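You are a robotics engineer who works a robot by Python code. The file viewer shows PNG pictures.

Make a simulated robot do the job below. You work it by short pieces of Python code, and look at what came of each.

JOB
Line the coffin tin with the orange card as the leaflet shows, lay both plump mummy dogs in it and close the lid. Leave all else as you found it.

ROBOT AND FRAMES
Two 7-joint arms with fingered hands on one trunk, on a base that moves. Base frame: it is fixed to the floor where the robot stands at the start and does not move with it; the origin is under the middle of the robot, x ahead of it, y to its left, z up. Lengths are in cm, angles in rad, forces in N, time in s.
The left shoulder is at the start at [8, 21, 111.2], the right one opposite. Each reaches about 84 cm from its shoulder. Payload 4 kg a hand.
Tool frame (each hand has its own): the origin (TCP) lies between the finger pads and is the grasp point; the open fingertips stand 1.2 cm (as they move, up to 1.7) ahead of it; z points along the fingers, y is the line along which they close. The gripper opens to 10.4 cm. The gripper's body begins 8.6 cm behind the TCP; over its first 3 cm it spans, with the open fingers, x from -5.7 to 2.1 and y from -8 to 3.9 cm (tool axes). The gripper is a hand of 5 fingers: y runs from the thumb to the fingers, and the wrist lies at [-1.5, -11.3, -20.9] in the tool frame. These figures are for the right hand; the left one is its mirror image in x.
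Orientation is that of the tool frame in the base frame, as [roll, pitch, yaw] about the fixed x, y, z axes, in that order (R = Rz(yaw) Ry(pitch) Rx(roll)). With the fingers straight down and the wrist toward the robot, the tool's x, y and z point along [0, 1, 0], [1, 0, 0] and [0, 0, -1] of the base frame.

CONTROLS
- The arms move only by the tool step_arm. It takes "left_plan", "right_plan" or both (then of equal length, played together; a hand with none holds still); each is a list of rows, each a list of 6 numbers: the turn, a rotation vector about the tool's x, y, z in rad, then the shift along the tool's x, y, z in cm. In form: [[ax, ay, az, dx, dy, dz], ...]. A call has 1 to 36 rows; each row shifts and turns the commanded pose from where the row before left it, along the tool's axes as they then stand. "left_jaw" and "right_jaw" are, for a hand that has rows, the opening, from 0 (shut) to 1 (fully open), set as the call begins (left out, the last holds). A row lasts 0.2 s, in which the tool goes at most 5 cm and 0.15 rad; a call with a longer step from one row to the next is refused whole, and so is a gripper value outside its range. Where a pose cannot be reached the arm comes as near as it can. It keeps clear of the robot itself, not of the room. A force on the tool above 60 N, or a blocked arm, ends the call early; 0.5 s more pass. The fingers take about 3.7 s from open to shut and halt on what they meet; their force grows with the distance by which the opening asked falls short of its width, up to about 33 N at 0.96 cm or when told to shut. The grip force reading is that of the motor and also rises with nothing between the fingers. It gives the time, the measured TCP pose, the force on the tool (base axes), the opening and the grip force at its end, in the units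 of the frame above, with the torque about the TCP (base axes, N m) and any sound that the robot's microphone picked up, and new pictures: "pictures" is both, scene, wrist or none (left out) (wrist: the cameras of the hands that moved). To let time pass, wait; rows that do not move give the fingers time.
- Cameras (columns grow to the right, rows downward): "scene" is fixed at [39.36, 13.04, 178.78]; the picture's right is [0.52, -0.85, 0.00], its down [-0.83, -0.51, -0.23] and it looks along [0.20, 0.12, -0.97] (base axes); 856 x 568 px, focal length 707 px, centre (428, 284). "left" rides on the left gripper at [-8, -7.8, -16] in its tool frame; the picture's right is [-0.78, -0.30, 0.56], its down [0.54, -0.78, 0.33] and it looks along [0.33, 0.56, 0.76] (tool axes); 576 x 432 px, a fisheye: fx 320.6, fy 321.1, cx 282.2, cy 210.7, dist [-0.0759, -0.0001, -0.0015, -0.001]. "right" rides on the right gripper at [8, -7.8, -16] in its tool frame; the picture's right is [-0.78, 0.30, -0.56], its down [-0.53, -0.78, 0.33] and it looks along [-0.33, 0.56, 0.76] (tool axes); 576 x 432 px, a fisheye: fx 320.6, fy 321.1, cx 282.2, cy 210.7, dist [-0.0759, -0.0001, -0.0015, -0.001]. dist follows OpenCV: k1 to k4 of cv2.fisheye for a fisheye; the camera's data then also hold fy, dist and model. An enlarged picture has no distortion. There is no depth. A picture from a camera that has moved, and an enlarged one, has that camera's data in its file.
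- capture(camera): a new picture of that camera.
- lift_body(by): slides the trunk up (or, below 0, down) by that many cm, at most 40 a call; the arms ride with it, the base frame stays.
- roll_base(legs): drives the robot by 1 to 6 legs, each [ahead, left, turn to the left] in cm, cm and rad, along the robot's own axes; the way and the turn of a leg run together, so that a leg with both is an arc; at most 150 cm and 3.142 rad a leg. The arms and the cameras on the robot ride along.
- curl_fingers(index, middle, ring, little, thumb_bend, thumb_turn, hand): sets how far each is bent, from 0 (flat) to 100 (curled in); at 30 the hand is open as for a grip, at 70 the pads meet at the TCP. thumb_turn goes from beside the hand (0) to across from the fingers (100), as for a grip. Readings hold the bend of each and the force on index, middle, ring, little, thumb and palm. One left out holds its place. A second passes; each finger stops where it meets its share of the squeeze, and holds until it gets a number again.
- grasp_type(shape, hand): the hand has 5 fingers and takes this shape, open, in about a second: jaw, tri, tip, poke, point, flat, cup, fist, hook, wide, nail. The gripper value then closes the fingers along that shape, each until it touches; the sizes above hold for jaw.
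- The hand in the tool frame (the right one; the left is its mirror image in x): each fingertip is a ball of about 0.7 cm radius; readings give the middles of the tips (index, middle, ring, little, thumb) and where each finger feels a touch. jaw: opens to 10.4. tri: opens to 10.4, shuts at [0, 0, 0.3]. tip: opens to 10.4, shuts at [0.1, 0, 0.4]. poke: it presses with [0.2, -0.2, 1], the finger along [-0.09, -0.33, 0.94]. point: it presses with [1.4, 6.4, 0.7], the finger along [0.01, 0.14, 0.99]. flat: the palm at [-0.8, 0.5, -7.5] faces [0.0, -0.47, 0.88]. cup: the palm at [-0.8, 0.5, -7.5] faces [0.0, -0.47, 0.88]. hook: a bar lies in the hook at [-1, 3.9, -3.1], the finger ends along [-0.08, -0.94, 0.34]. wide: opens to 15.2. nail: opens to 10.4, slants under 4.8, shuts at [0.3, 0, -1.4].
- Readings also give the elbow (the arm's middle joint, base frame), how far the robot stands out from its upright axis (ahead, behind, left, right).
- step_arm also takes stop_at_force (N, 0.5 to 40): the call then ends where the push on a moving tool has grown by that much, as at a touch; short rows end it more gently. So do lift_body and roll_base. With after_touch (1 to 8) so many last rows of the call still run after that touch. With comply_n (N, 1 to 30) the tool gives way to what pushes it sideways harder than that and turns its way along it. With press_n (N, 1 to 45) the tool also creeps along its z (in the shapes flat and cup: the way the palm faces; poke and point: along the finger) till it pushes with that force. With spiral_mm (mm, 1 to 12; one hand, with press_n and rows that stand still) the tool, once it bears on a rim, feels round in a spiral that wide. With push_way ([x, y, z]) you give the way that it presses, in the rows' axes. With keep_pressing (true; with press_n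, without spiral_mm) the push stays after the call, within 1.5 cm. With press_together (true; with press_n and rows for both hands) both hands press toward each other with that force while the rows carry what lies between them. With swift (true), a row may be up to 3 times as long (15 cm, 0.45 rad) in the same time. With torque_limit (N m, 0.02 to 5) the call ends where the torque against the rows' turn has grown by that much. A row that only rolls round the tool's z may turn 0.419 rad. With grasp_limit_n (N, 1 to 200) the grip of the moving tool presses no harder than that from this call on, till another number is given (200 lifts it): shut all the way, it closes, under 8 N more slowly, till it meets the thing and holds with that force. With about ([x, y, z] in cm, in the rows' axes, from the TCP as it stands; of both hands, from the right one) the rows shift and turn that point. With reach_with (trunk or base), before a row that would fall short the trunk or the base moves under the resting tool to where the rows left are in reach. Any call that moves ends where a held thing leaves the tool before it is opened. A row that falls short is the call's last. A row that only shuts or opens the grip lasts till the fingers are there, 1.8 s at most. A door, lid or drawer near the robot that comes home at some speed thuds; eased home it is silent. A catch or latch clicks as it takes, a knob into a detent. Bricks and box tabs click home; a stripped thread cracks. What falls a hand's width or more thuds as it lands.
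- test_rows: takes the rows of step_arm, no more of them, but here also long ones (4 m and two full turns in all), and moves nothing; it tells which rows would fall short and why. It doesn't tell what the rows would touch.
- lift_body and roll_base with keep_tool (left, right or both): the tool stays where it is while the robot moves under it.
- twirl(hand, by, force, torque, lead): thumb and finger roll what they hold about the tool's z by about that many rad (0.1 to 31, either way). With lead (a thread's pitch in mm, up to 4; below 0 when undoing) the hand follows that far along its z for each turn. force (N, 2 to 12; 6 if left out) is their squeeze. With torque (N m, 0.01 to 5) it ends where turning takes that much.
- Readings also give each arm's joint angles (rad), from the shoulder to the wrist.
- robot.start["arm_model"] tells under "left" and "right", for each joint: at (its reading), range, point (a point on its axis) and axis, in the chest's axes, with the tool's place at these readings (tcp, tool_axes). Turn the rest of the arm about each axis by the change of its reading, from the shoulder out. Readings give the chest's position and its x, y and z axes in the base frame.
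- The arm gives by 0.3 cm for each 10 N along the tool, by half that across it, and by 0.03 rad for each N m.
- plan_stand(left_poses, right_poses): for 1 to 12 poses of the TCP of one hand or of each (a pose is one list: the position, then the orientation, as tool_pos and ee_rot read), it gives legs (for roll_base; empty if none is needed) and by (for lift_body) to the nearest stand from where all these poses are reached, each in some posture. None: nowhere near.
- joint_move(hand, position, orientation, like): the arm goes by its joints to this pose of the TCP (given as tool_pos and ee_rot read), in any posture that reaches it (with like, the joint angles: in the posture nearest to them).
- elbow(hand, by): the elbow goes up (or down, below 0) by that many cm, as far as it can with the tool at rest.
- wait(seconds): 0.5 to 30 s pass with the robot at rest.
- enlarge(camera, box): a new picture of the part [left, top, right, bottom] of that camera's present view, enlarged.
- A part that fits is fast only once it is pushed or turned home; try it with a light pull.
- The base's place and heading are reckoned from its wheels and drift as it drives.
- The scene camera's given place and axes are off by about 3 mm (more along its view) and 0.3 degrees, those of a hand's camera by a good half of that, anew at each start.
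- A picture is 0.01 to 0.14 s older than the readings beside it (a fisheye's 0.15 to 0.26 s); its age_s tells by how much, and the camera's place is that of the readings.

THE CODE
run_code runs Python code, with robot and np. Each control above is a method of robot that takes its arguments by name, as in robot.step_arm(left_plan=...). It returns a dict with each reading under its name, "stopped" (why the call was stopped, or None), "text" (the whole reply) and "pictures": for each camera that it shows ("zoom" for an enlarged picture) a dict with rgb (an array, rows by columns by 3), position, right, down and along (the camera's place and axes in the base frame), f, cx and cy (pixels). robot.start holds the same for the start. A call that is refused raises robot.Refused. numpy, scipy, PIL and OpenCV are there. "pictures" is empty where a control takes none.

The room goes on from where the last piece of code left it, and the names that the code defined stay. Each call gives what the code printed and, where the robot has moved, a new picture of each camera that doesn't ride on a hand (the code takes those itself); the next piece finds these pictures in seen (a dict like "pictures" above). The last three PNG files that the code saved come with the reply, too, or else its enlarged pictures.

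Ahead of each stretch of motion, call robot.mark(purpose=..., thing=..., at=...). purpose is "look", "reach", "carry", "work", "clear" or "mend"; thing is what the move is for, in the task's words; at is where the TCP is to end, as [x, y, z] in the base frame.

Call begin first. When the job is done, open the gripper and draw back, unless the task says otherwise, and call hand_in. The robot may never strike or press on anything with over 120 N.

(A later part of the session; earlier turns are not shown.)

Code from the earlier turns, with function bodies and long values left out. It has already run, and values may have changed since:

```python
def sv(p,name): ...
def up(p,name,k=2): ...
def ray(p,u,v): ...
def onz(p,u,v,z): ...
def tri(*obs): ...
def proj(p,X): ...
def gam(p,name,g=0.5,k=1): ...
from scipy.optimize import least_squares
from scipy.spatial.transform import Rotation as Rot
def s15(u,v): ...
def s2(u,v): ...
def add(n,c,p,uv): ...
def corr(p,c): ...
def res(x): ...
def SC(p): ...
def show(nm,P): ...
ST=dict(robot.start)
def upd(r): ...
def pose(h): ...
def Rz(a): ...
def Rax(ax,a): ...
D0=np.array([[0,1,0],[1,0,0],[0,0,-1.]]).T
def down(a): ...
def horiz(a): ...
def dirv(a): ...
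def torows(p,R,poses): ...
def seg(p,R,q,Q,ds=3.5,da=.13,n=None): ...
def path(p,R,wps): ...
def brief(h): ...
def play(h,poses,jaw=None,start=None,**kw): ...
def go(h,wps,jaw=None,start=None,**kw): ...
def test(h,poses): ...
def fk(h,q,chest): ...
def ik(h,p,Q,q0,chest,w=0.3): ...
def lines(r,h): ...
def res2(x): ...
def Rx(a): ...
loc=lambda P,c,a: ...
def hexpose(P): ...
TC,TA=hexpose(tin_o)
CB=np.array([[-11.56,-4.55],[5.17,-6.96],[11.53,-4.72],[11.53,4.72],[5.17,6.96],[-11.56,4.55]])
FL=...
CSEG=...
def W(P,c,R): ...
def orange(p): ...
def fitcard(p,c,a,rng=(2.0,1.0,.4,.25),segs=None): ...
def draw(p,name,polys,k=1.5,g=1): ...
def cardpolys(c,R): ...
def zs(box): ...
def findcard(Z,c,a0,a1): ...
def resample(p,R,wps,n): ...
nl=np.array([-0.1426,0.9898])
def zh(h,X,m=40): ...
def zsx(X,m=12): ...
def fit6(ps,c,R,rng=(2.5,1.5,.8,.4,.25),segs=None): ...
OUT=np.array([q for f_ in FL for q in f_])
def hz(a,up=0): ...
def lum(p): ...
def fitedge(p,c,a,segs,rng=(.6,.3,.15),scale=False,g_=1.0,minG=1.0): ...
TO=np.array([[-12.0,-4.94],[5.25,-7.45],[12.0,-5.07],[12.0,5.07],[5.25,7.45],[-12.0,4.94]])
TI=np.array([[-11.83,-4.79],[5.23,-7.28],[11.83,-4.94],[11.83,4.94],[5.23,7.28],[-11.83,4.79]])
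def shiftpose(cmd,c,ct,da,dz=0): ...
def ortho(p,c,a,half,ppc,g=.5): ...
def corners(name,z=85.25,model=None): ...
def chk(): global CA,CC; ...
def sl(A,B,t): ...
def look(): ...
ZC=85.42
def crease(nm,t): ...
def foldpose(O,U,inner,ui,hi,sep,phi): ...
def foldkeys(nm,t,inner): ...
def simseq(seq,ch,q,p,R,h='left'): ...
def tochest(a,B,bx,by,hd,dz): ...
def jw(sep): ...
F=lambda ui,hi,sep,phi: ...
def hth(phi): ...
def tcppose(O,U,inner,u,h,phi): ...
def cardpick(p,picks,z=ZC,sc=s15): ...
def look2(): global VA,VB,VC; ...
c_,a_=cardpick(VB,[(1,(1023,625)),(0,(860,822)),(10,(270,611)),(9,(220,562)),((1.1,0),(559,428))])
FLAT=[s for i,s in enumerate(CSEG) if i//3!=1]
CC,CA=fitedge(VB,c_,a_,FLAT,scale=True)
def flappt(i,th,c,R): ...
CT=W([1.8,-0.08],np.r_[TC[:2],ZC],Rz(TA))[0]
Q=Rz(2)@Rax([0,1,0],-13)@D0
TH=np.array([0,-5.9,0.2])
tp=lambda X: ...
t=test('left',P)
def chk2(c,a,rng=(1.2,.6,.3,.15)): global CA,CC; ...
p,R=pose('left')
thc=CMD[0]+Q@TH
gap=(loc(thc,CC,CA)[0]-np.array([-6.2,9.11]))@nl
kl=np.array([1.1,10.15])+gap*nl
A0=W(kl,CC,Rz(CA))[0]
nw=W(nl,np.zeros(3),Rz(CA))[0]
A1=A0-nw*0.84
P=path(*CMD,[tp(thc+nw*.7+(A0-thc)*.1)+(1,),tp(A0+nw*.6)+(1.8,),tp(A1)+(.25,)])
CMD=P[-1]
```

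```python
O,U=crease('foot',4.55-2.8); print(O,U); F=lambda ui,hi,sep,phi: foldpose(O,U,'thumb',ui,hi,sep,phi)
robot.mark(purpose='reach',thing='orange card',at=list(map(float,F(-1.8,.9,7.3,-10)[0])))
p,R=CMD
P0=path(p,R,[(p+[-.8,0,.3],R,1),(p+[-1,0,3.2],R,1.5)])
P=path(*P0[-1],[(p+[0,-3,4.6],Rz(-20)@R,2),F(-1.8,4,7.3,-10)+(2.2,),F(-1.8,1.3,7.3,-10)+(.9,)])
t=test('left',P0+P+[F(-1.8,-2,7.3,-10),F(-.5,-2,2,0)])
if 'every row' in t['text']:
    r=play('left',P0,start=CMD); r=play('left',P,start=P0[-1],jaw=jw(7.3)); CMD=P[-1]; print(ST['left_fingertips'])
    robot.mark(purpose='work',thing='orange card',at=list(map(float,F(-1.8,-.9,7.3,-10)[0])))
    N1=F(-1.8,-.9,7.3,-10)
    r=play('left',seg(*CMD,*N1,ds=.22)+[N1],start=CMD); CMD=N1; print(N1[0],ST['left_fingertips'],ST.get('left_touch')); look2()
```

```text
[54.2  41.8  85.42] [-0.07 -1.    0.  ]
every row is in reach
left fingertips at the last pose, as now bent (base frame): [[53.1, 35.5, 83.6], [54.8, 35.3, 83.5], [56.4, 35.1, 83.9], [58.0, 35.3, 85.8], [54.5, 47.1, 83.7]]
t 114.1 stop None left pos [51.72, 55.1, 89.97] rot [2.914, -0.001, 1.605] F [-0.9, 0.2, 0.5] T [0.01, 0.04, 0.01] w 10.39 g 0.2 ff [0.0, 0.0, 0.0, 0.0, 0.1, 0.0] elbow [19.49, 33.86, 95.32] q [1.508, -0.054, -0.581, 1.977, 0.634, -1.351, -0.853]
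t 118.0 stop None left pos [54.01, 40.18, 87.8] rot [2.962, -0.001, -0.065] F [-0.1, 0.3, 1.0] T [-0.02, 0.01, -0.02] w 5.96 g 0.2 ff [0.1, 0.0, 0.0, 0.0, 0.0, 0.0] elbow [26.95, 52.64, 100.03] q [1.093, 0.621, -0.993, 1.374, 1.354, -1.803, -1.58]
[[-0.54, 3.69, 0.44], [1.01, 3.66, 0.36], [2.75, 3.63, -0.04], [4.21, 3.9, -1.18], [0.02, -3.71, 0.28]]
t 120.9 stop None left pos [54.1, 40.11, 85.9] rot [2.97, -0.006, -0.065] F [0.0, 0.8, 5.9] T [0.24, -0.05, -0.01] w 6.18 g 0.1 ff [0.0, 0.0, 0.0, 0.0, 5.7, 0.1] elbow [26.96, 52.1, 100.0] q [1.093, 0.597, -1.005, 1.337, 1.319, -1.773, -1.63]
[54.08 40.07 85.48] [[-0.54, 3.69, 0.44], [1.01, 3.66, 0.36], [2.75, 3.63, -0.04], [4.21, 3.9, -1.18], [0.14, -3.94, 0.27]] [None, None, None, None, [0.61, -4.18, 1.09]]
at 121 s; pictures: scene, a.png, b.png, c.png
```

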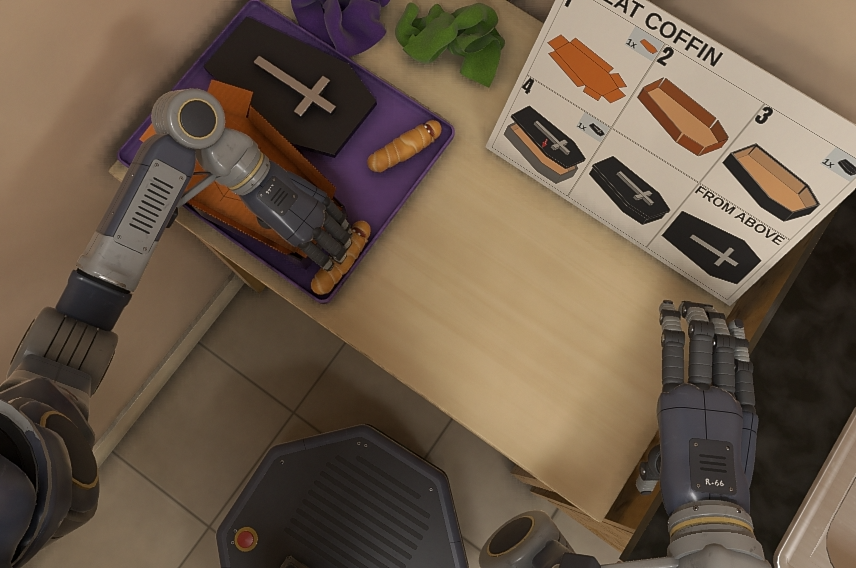

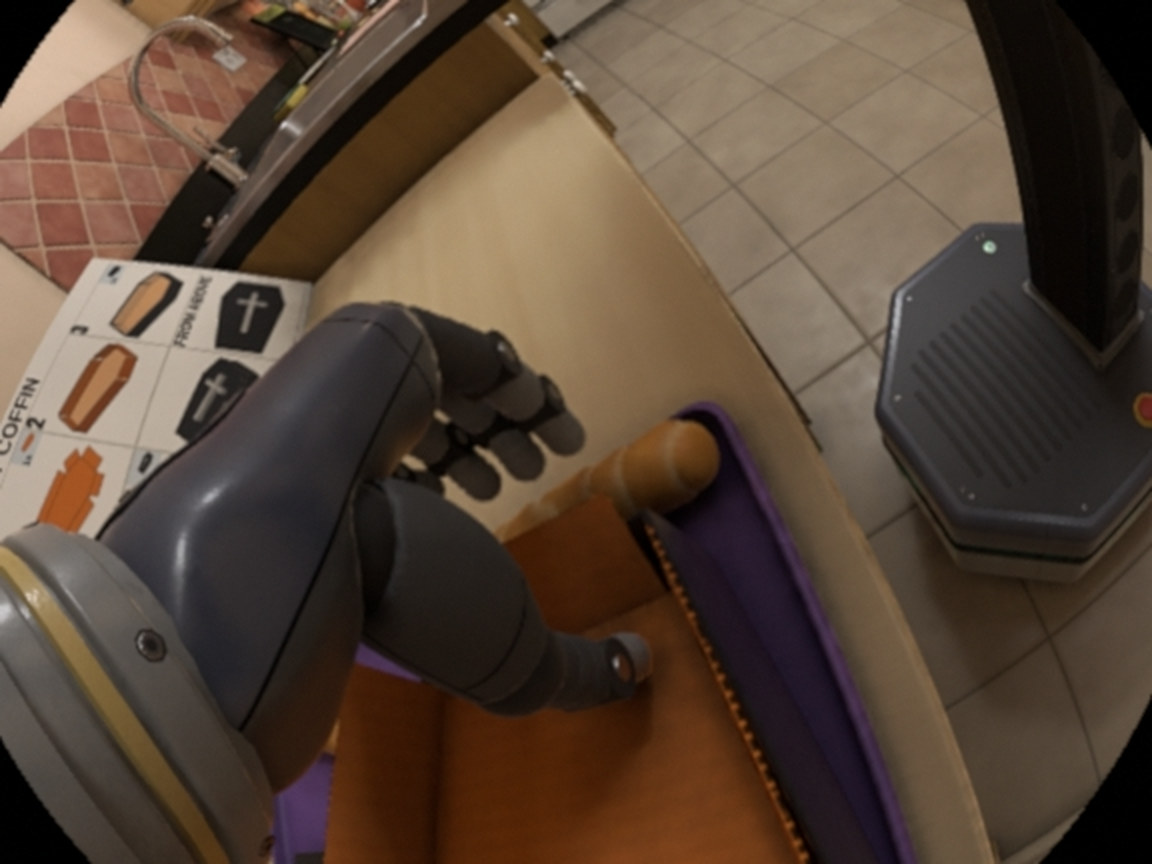

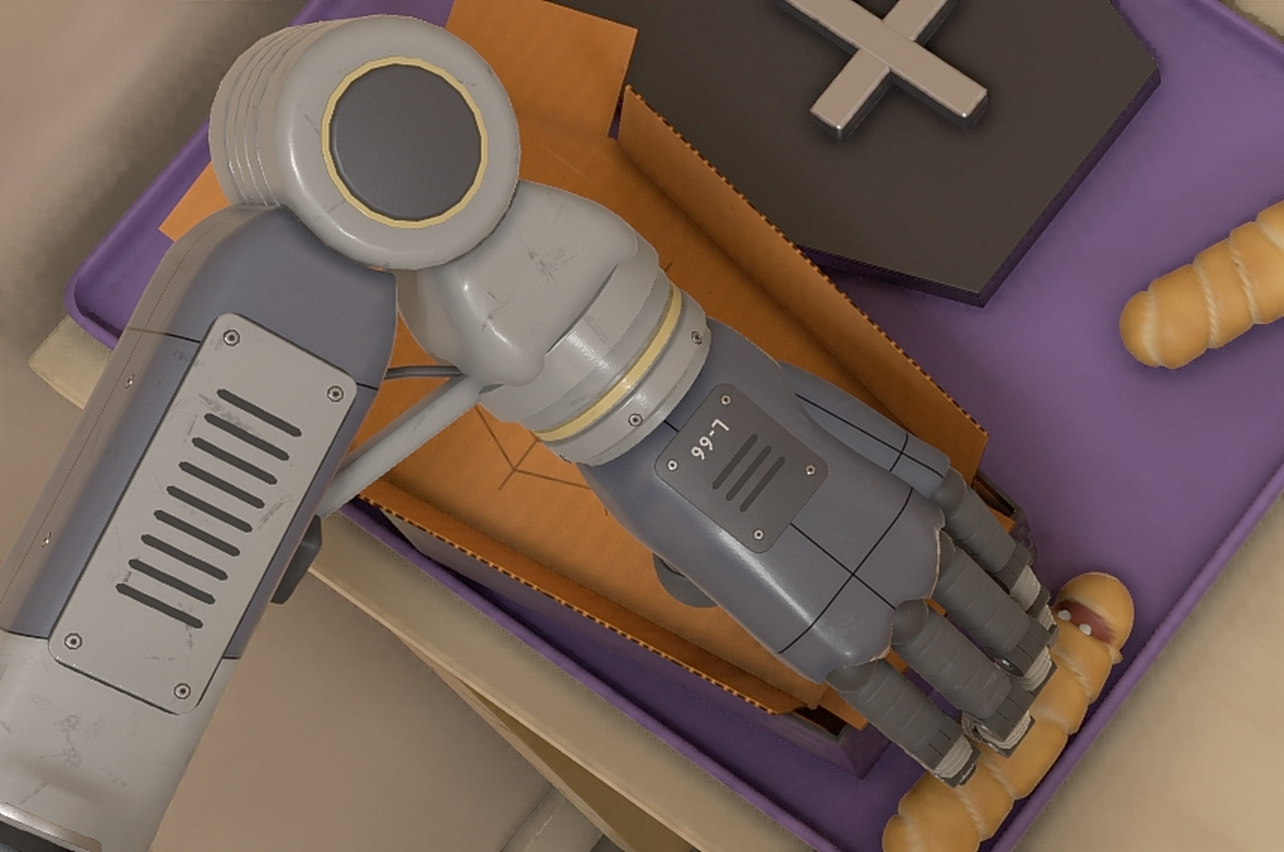

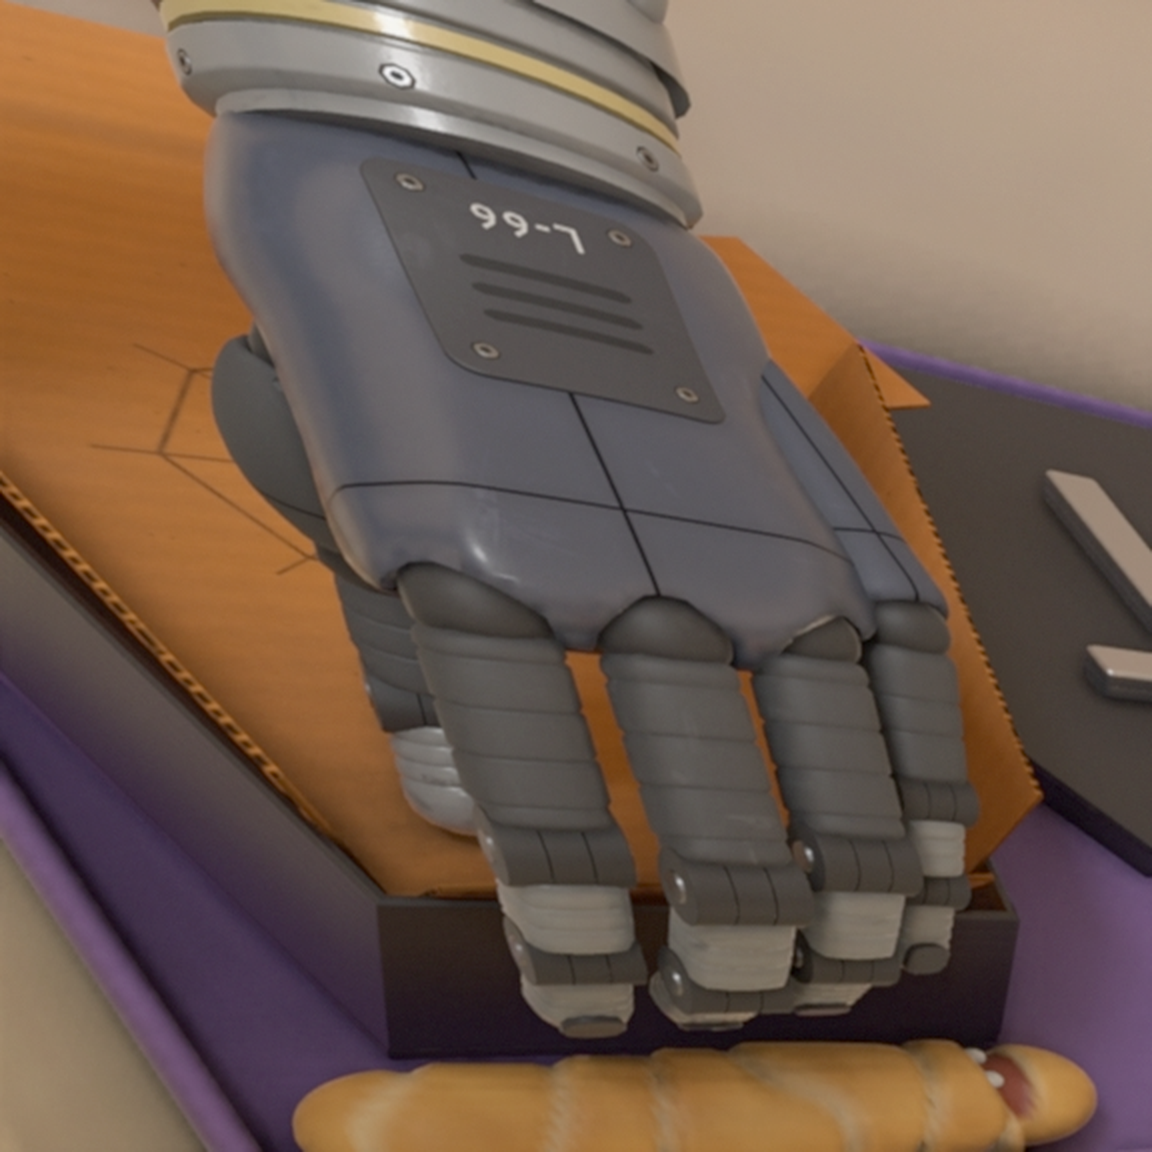

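```python
def f2(u,v): return s2(u,v)
def flaploc(i,th):
    k=i//2;a,b=map(np.array,FL[k]);d=(b-a)/np.linalg.norm(b-a);nin=np.array([-d[1],d[0]]);q=OUT[i]+3.8*nin
    return np.r_[q-3.8*np.cos(np.radians(th))*nin,3.8*np.sin(np.radians(th))]
def camfix(p,pts):
    # small rotation of camera so known points fit
    f=lambda c:np.r_[np.concatenate([proj(corr(p,np.r_[0,0,0,c]),X)[0]-uv for X,uv in pts]),c*20]
    return corr(p,np.r_[0,0,0,least_squares(f,np.zeros(3)).x])
TW=W(TO,TC,Rz(TA))
VCc=camfix(VC,[(TW[5],s2(379,902)),(TW[0],s2(1017,916))])
def fitfull(obs,th0,x0=None):
    def f(q):
        R=Rz(TA)@Rot.from_euler('xyz',q[3:6],degrees=True).as_matrix();c=W(q[:3],TC,Rz(TA))[0];o=[]
        for k,p,uv in obs:
            L=flaploc(k,q[6+k//2]) if isinstance(k,int) else np.r_[k,0]
            X=W(L,c,R)[0];oo,d=ray(p,*uv);o+=list(np.cross(X-oo,d))
        return np.r_[o,(q[6:]-th0)*.004]
    s=least_squares(f,np.r_[1,0,0,0,0,0,th0]);q=s.x
    R=Rot.from_euler('xyz',q[3:6],degrees=True).as_matrix()
    print('pose in tin',q[:6],'flaps(foot,fl,fs,head,ns,nl)',q[6:],'res',abs(s.fun).max().round(2)); print(W(CB,q[:3],R)); return q
q=fitfull([(CB[1],VB,s15(617,137)),(3,VB,s15(628,85)),(3,VCc,s2(860,343)),(2,VB,s15(988,434)),(2,VCc,s2(1041,797)),(4,VB,s15(637,30)),(4,VCc,s2(930,404)),(5,VCc,s2(737,237)),(CB[5],VA,s2(668,592)),(0,VA,s2(601,495)),(0,VB,s15(864,728)),(7,VB,s15(158,231)),(11,VA,s2(643,515)),(11,VB,s15(776,715))],[45,55,0,0,0,75]); print(TI)
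```

```text
pose in tin [ 1.31 -0.11  0.47 -5.2  -8.28  0.49] flaps(foot,fl,fs,head,ns,nl) [54.36 70.11  2.39 -6.86  0.   74.37] res 0.14
[[-10.15  -4.74  -0.78]
 [  6.39  -7.     1.84]
 [ 12.7   -4.71   2.56]
 [ 12.74   4.69   1.71]
 [  6.46   6.87   0.59]
 [-10.11   4.33  -1.6 ]]
[[-11.83  -4.79]
 [  5.23  -7.28]
 [ 11.83  -4.94]
 [ 11.83   4.94]
 [  5.23   7.28]
 [-11.83   4.79]]
at 121 s; pictures: none, as the robot has not moved
```

```python
TP=W([-11.83,2.3],TC,Rz(TA))[0]; TP[2]=84.35
Q=foldpose(O,U,'thumb',0,0,0,-4)[1]
robot.mark(purpose='work',thing='orange card',at=list(map(float,TP)))
p,R=CMD
P=[(p+(TP-p)*t,sl(R,Q,t)) for t in [.05,.1,.2,.3,.45,.6,.75,.9,1,1,1]]
r=play('left',P,start=CMD,jaw=0,grasp_limit_n=22); CMD=P[-1] if r['stopped'] is None else pose('left'); print(ST['left_fingertips'],ST.get('left_touch')); look2()
```

```text
t 123.6 stop None left pos [54.46, 40.3, 84.56] rot [3.072, -0.003, -0.074] F [0.2, -0.8, 2.7] T [0.01, 0.01, -0.16] w 0.67 g 22.2 ff [9.5, 5.0, 2.8, 0.4, 24.4, 0.0] elbow [26.93, 52.07, 99.82] q [1.073, 0.597, -1.04, 1.358, 1.23, -1.735, -1.609]
[[-0.29, 0.6, 0.32], [1.11, 0.59, 0.27], [2.76, 0.61, 0.01], [4.28, 0.49, -1.19], [-0.18, -0.83, 0.11]] [[-0.3, 0.14, 0.26], [1.06, 0.05, 0.19], [2.68, 0.1, -0.18], [4.23, -0.02, -1.01], [-0.03, -0.45, 0.29]]
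at 124 s; pictures: scene, a.png, b.png, c.png
```

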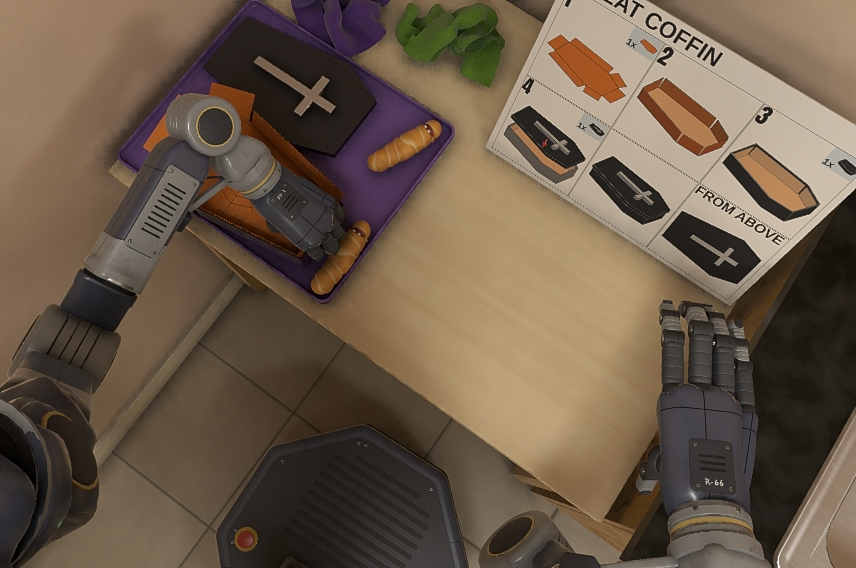

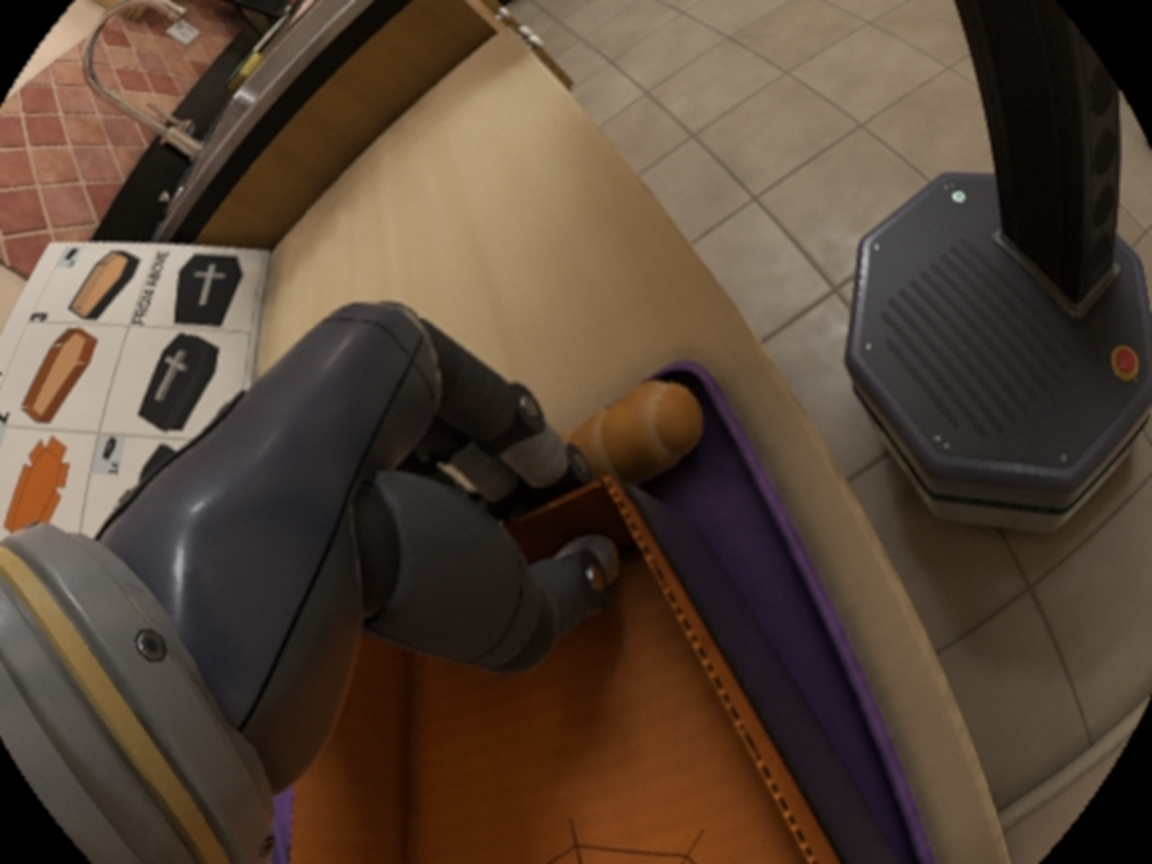

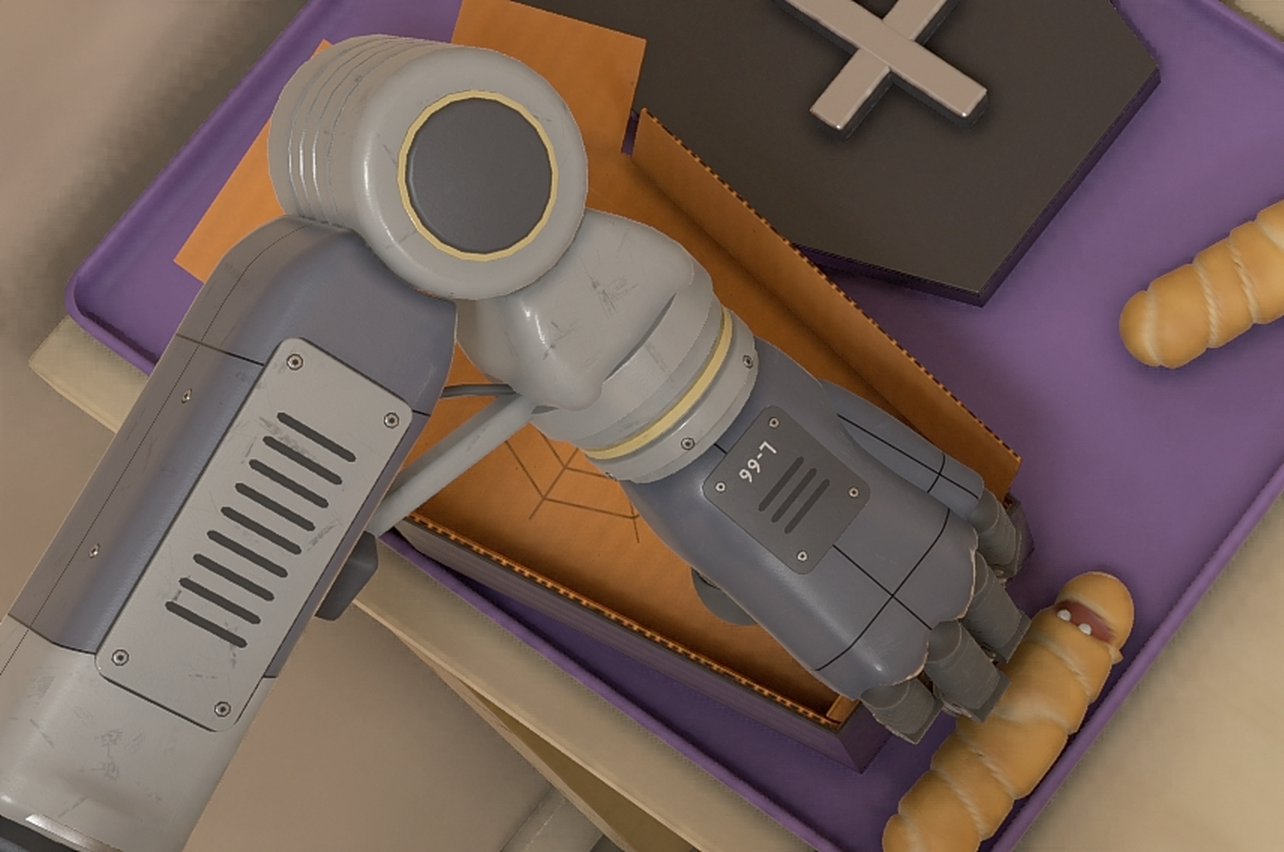

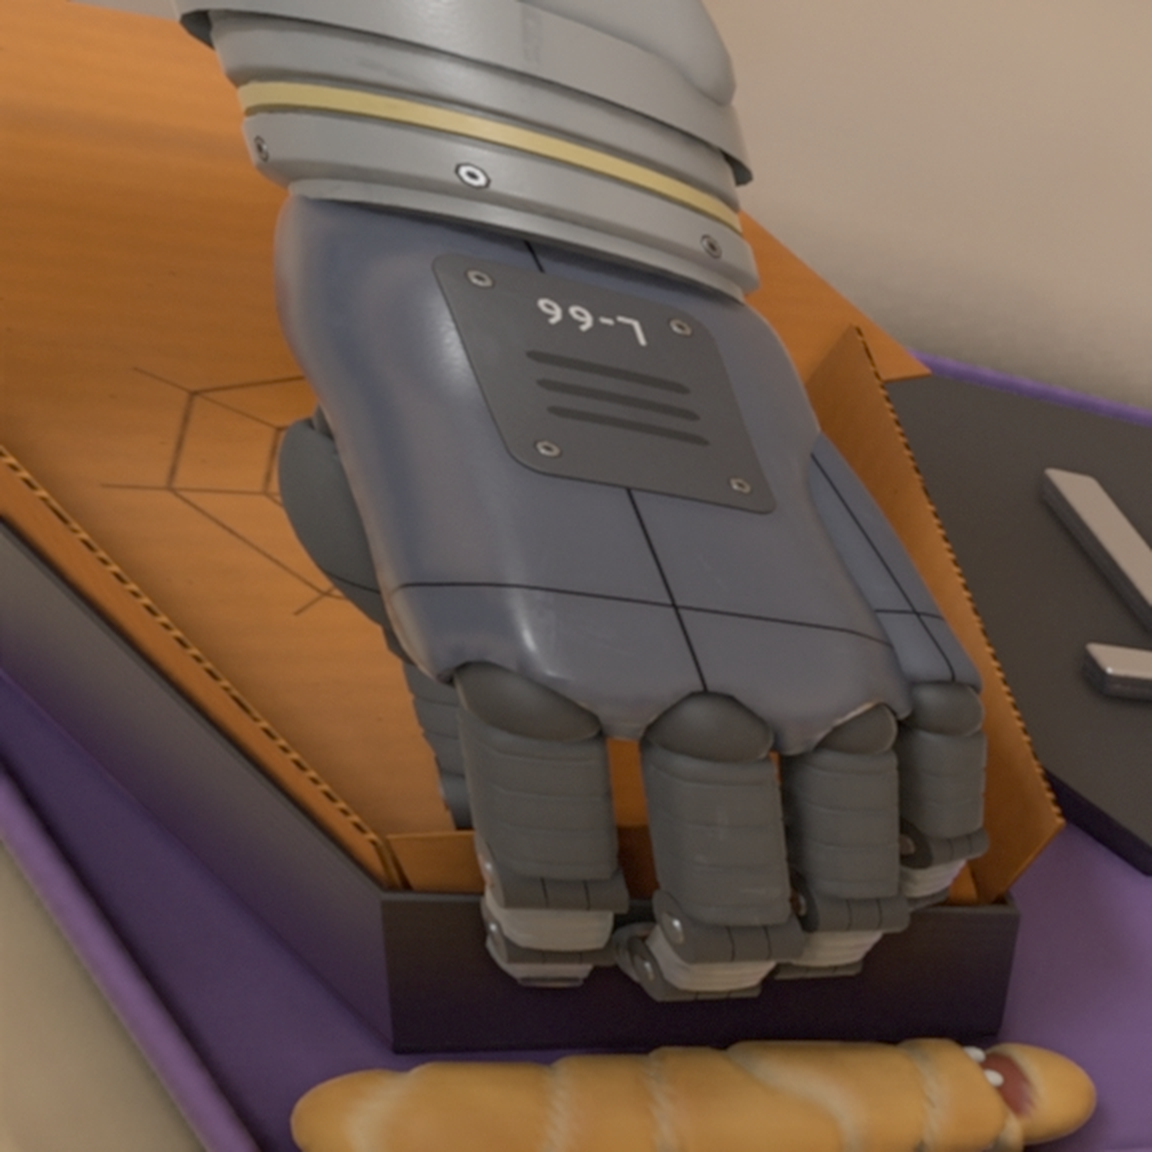

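```python
N1=(CMD[0]+dirv(TA)*1.5+[0,0,.2],CMD[1])
robot.mark(purpose='work',thing='coffin tin',at=list(map(float,N1[0])))
r=play('left',seg(*CMD,*N1,n=4),start=CMD); CMD=N1 if r['stopped'] is None else pose('left')
robot.mark(purpose='clear',thing='coffin tin',at=list(map(float,N1[0]+[0,0,7])))
r=upd(robot.step_arm(left_plan=[[0]*6]*2,left_jaw=jw(3.2),grasp_limit_n=200)); brief('left')
p,R=CMD
P=path(p,R,[(p+[0,.3,2.5],R,1),(p+[-.5,.5,7],R,1.8),(p+[-1,1.5,9],down(-25),2.5)])
r=play('left',P,start=CMD); CMD=P[-1] if r['stopped'] is None else pose('left')
TC0,TA0=TC.copy(),TA; TC=TC+dirv(TA)*1.6; look2()
```

```text
t 125.4 stop None left pos [54.59, 41.69, 84.57] rot [3.072, -0.001, -0.069] F [-1.3, 1.4, -1.0] T [0.01, 0.06, -0.1] w 0.47 g 22.1 ff [10.5, 5.1, 1.8, 0.1, 18.5, 0.1] elbow [27.35, 52.63, 100.14] q [1.08, 0.618, -1.026, 1.332, 1.239, -1.752, -1.634]
t 127.2 stop None left pos [54.56, 41.65, 84.65] rot [3.072, -0.001, -0.067] F [0.3, -0.1, 1.5] T [-0.02, 0.02, 0.02] w 1.99 g 0.1 ff [0.0, 0.1, 0.1, 0.1, 0.2, 0.0] elbow [27.35, 52.63, 100.14] q [1.082, 0.618, -1.026, 1.333, 1.239, -1.752, -1.632]
t 131.4 stop None left pos [53.45, 43.36, 93.67] rot [3.138, 0.002, 1.136] F [-0.3, -0.7, 0.4] T [0.01, 0.01, -0.02] w 1.87 g 0.1 ff [0.0, 0.0, 0.0, 0.0, 0.0, 0.1] elbow [19.65, 46.41, 96.59] q [1.499, 0.34, -1.159, 2.04, 0.716, -1.581, -0.483]
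at 131 s; pictures: scene, a.png, b.png, c.png
```

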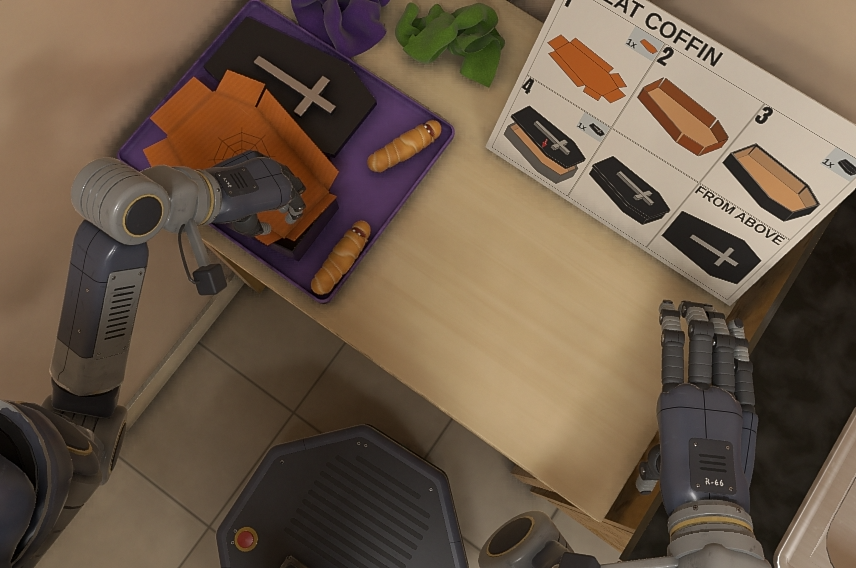

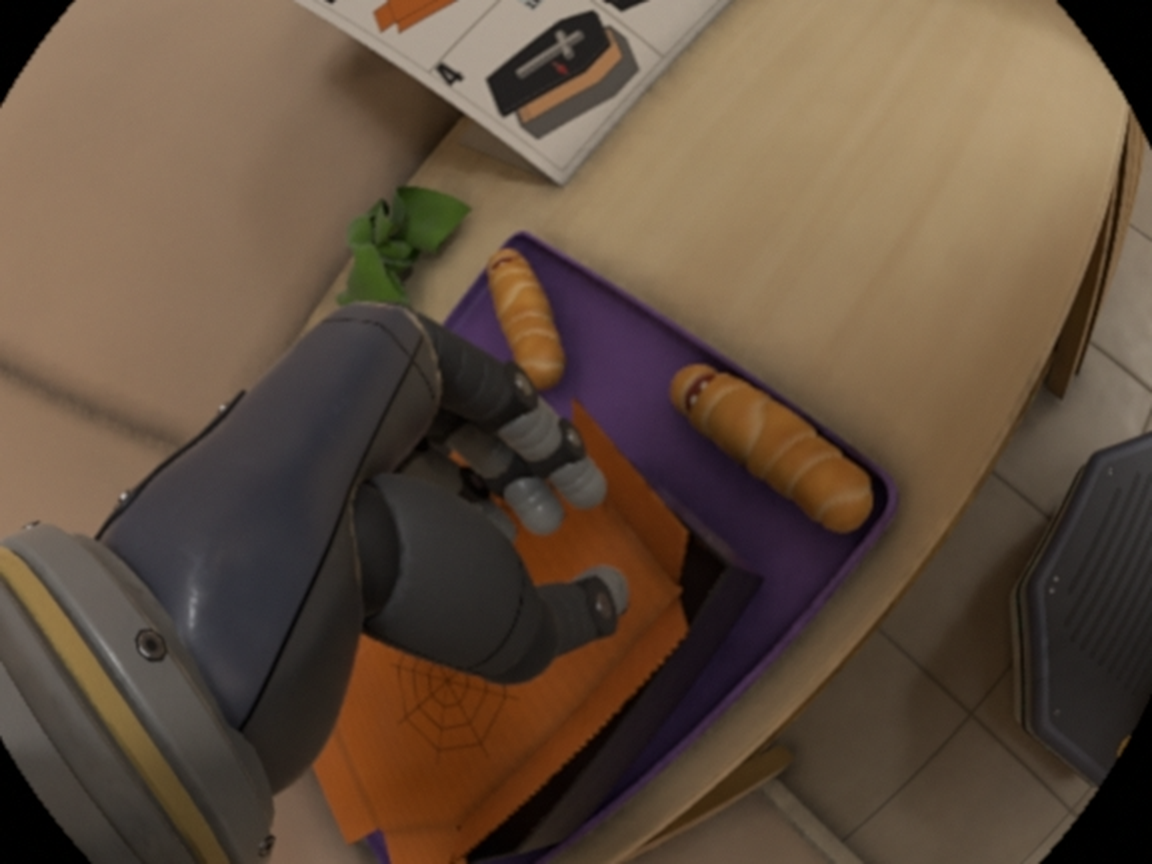

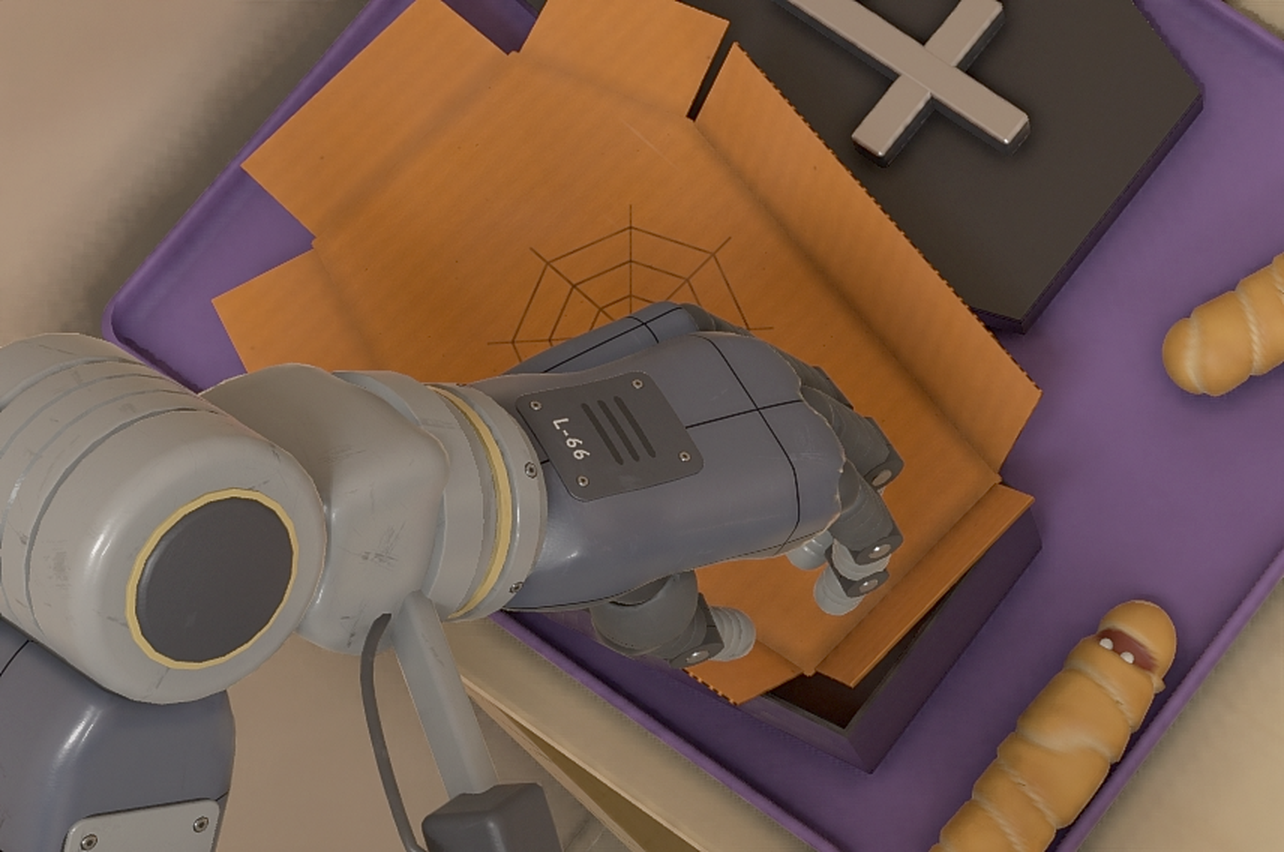

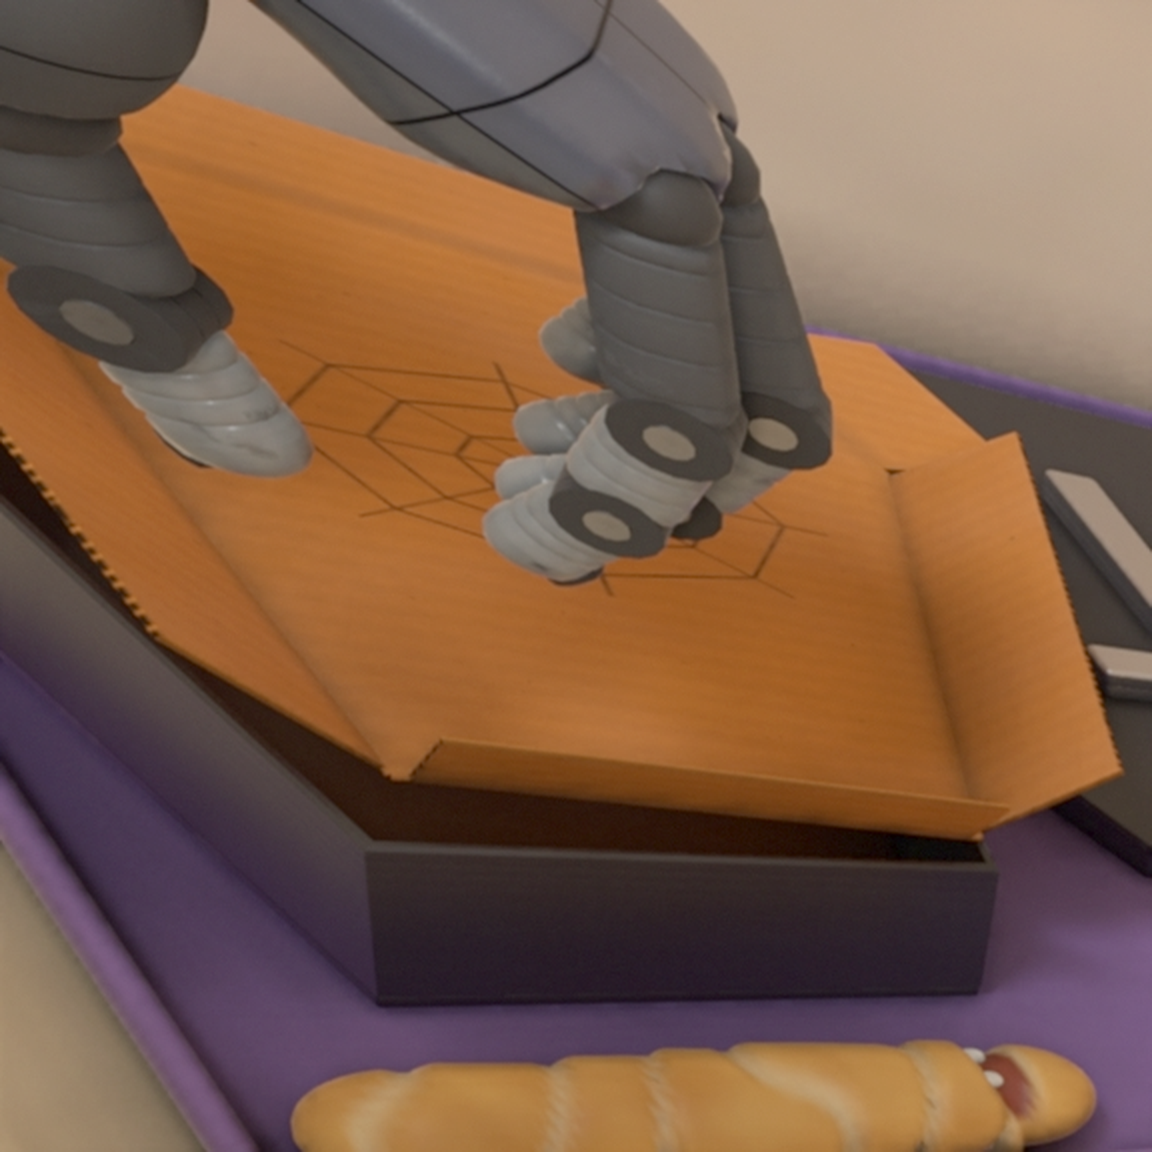

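```python
Zf=zs([240,185,360,265]); gam(Zf,'b.png',g=.45,k=1.5)
ZLf=robot.enlarge(camera='left',box=[220,270,390,432])['pictures']['zoom']; gam(ZLf,'a.png',g=.45,k=2)
VB=zs([125,55,365,275]); 
HEADSEG=[s for i,s in enumerate(CSEG) if i//3 in (2,3,4)]
CC,CA=fitedge(VB,np.array([59.0,55,85.5]),81,HEADSEG,(2,1.2,.6,.3,.15)); draw(VB,'c.png',cardpolys(CC,Rz(CA))+[(W(CB,CC,Rz(CA)),(0,0,255),True)],g=.7)
```

```text
fit [59.824, 54.623, 85.5] 79.98 sc 1.0 n 131 / 154 med 0.023 [0.04, 0.0, 0.12, 0.02, -0.01, 0.14, 0.02, 0.1, -0.12]
at 131 s; pictures: b.png, a.png, c.png
```

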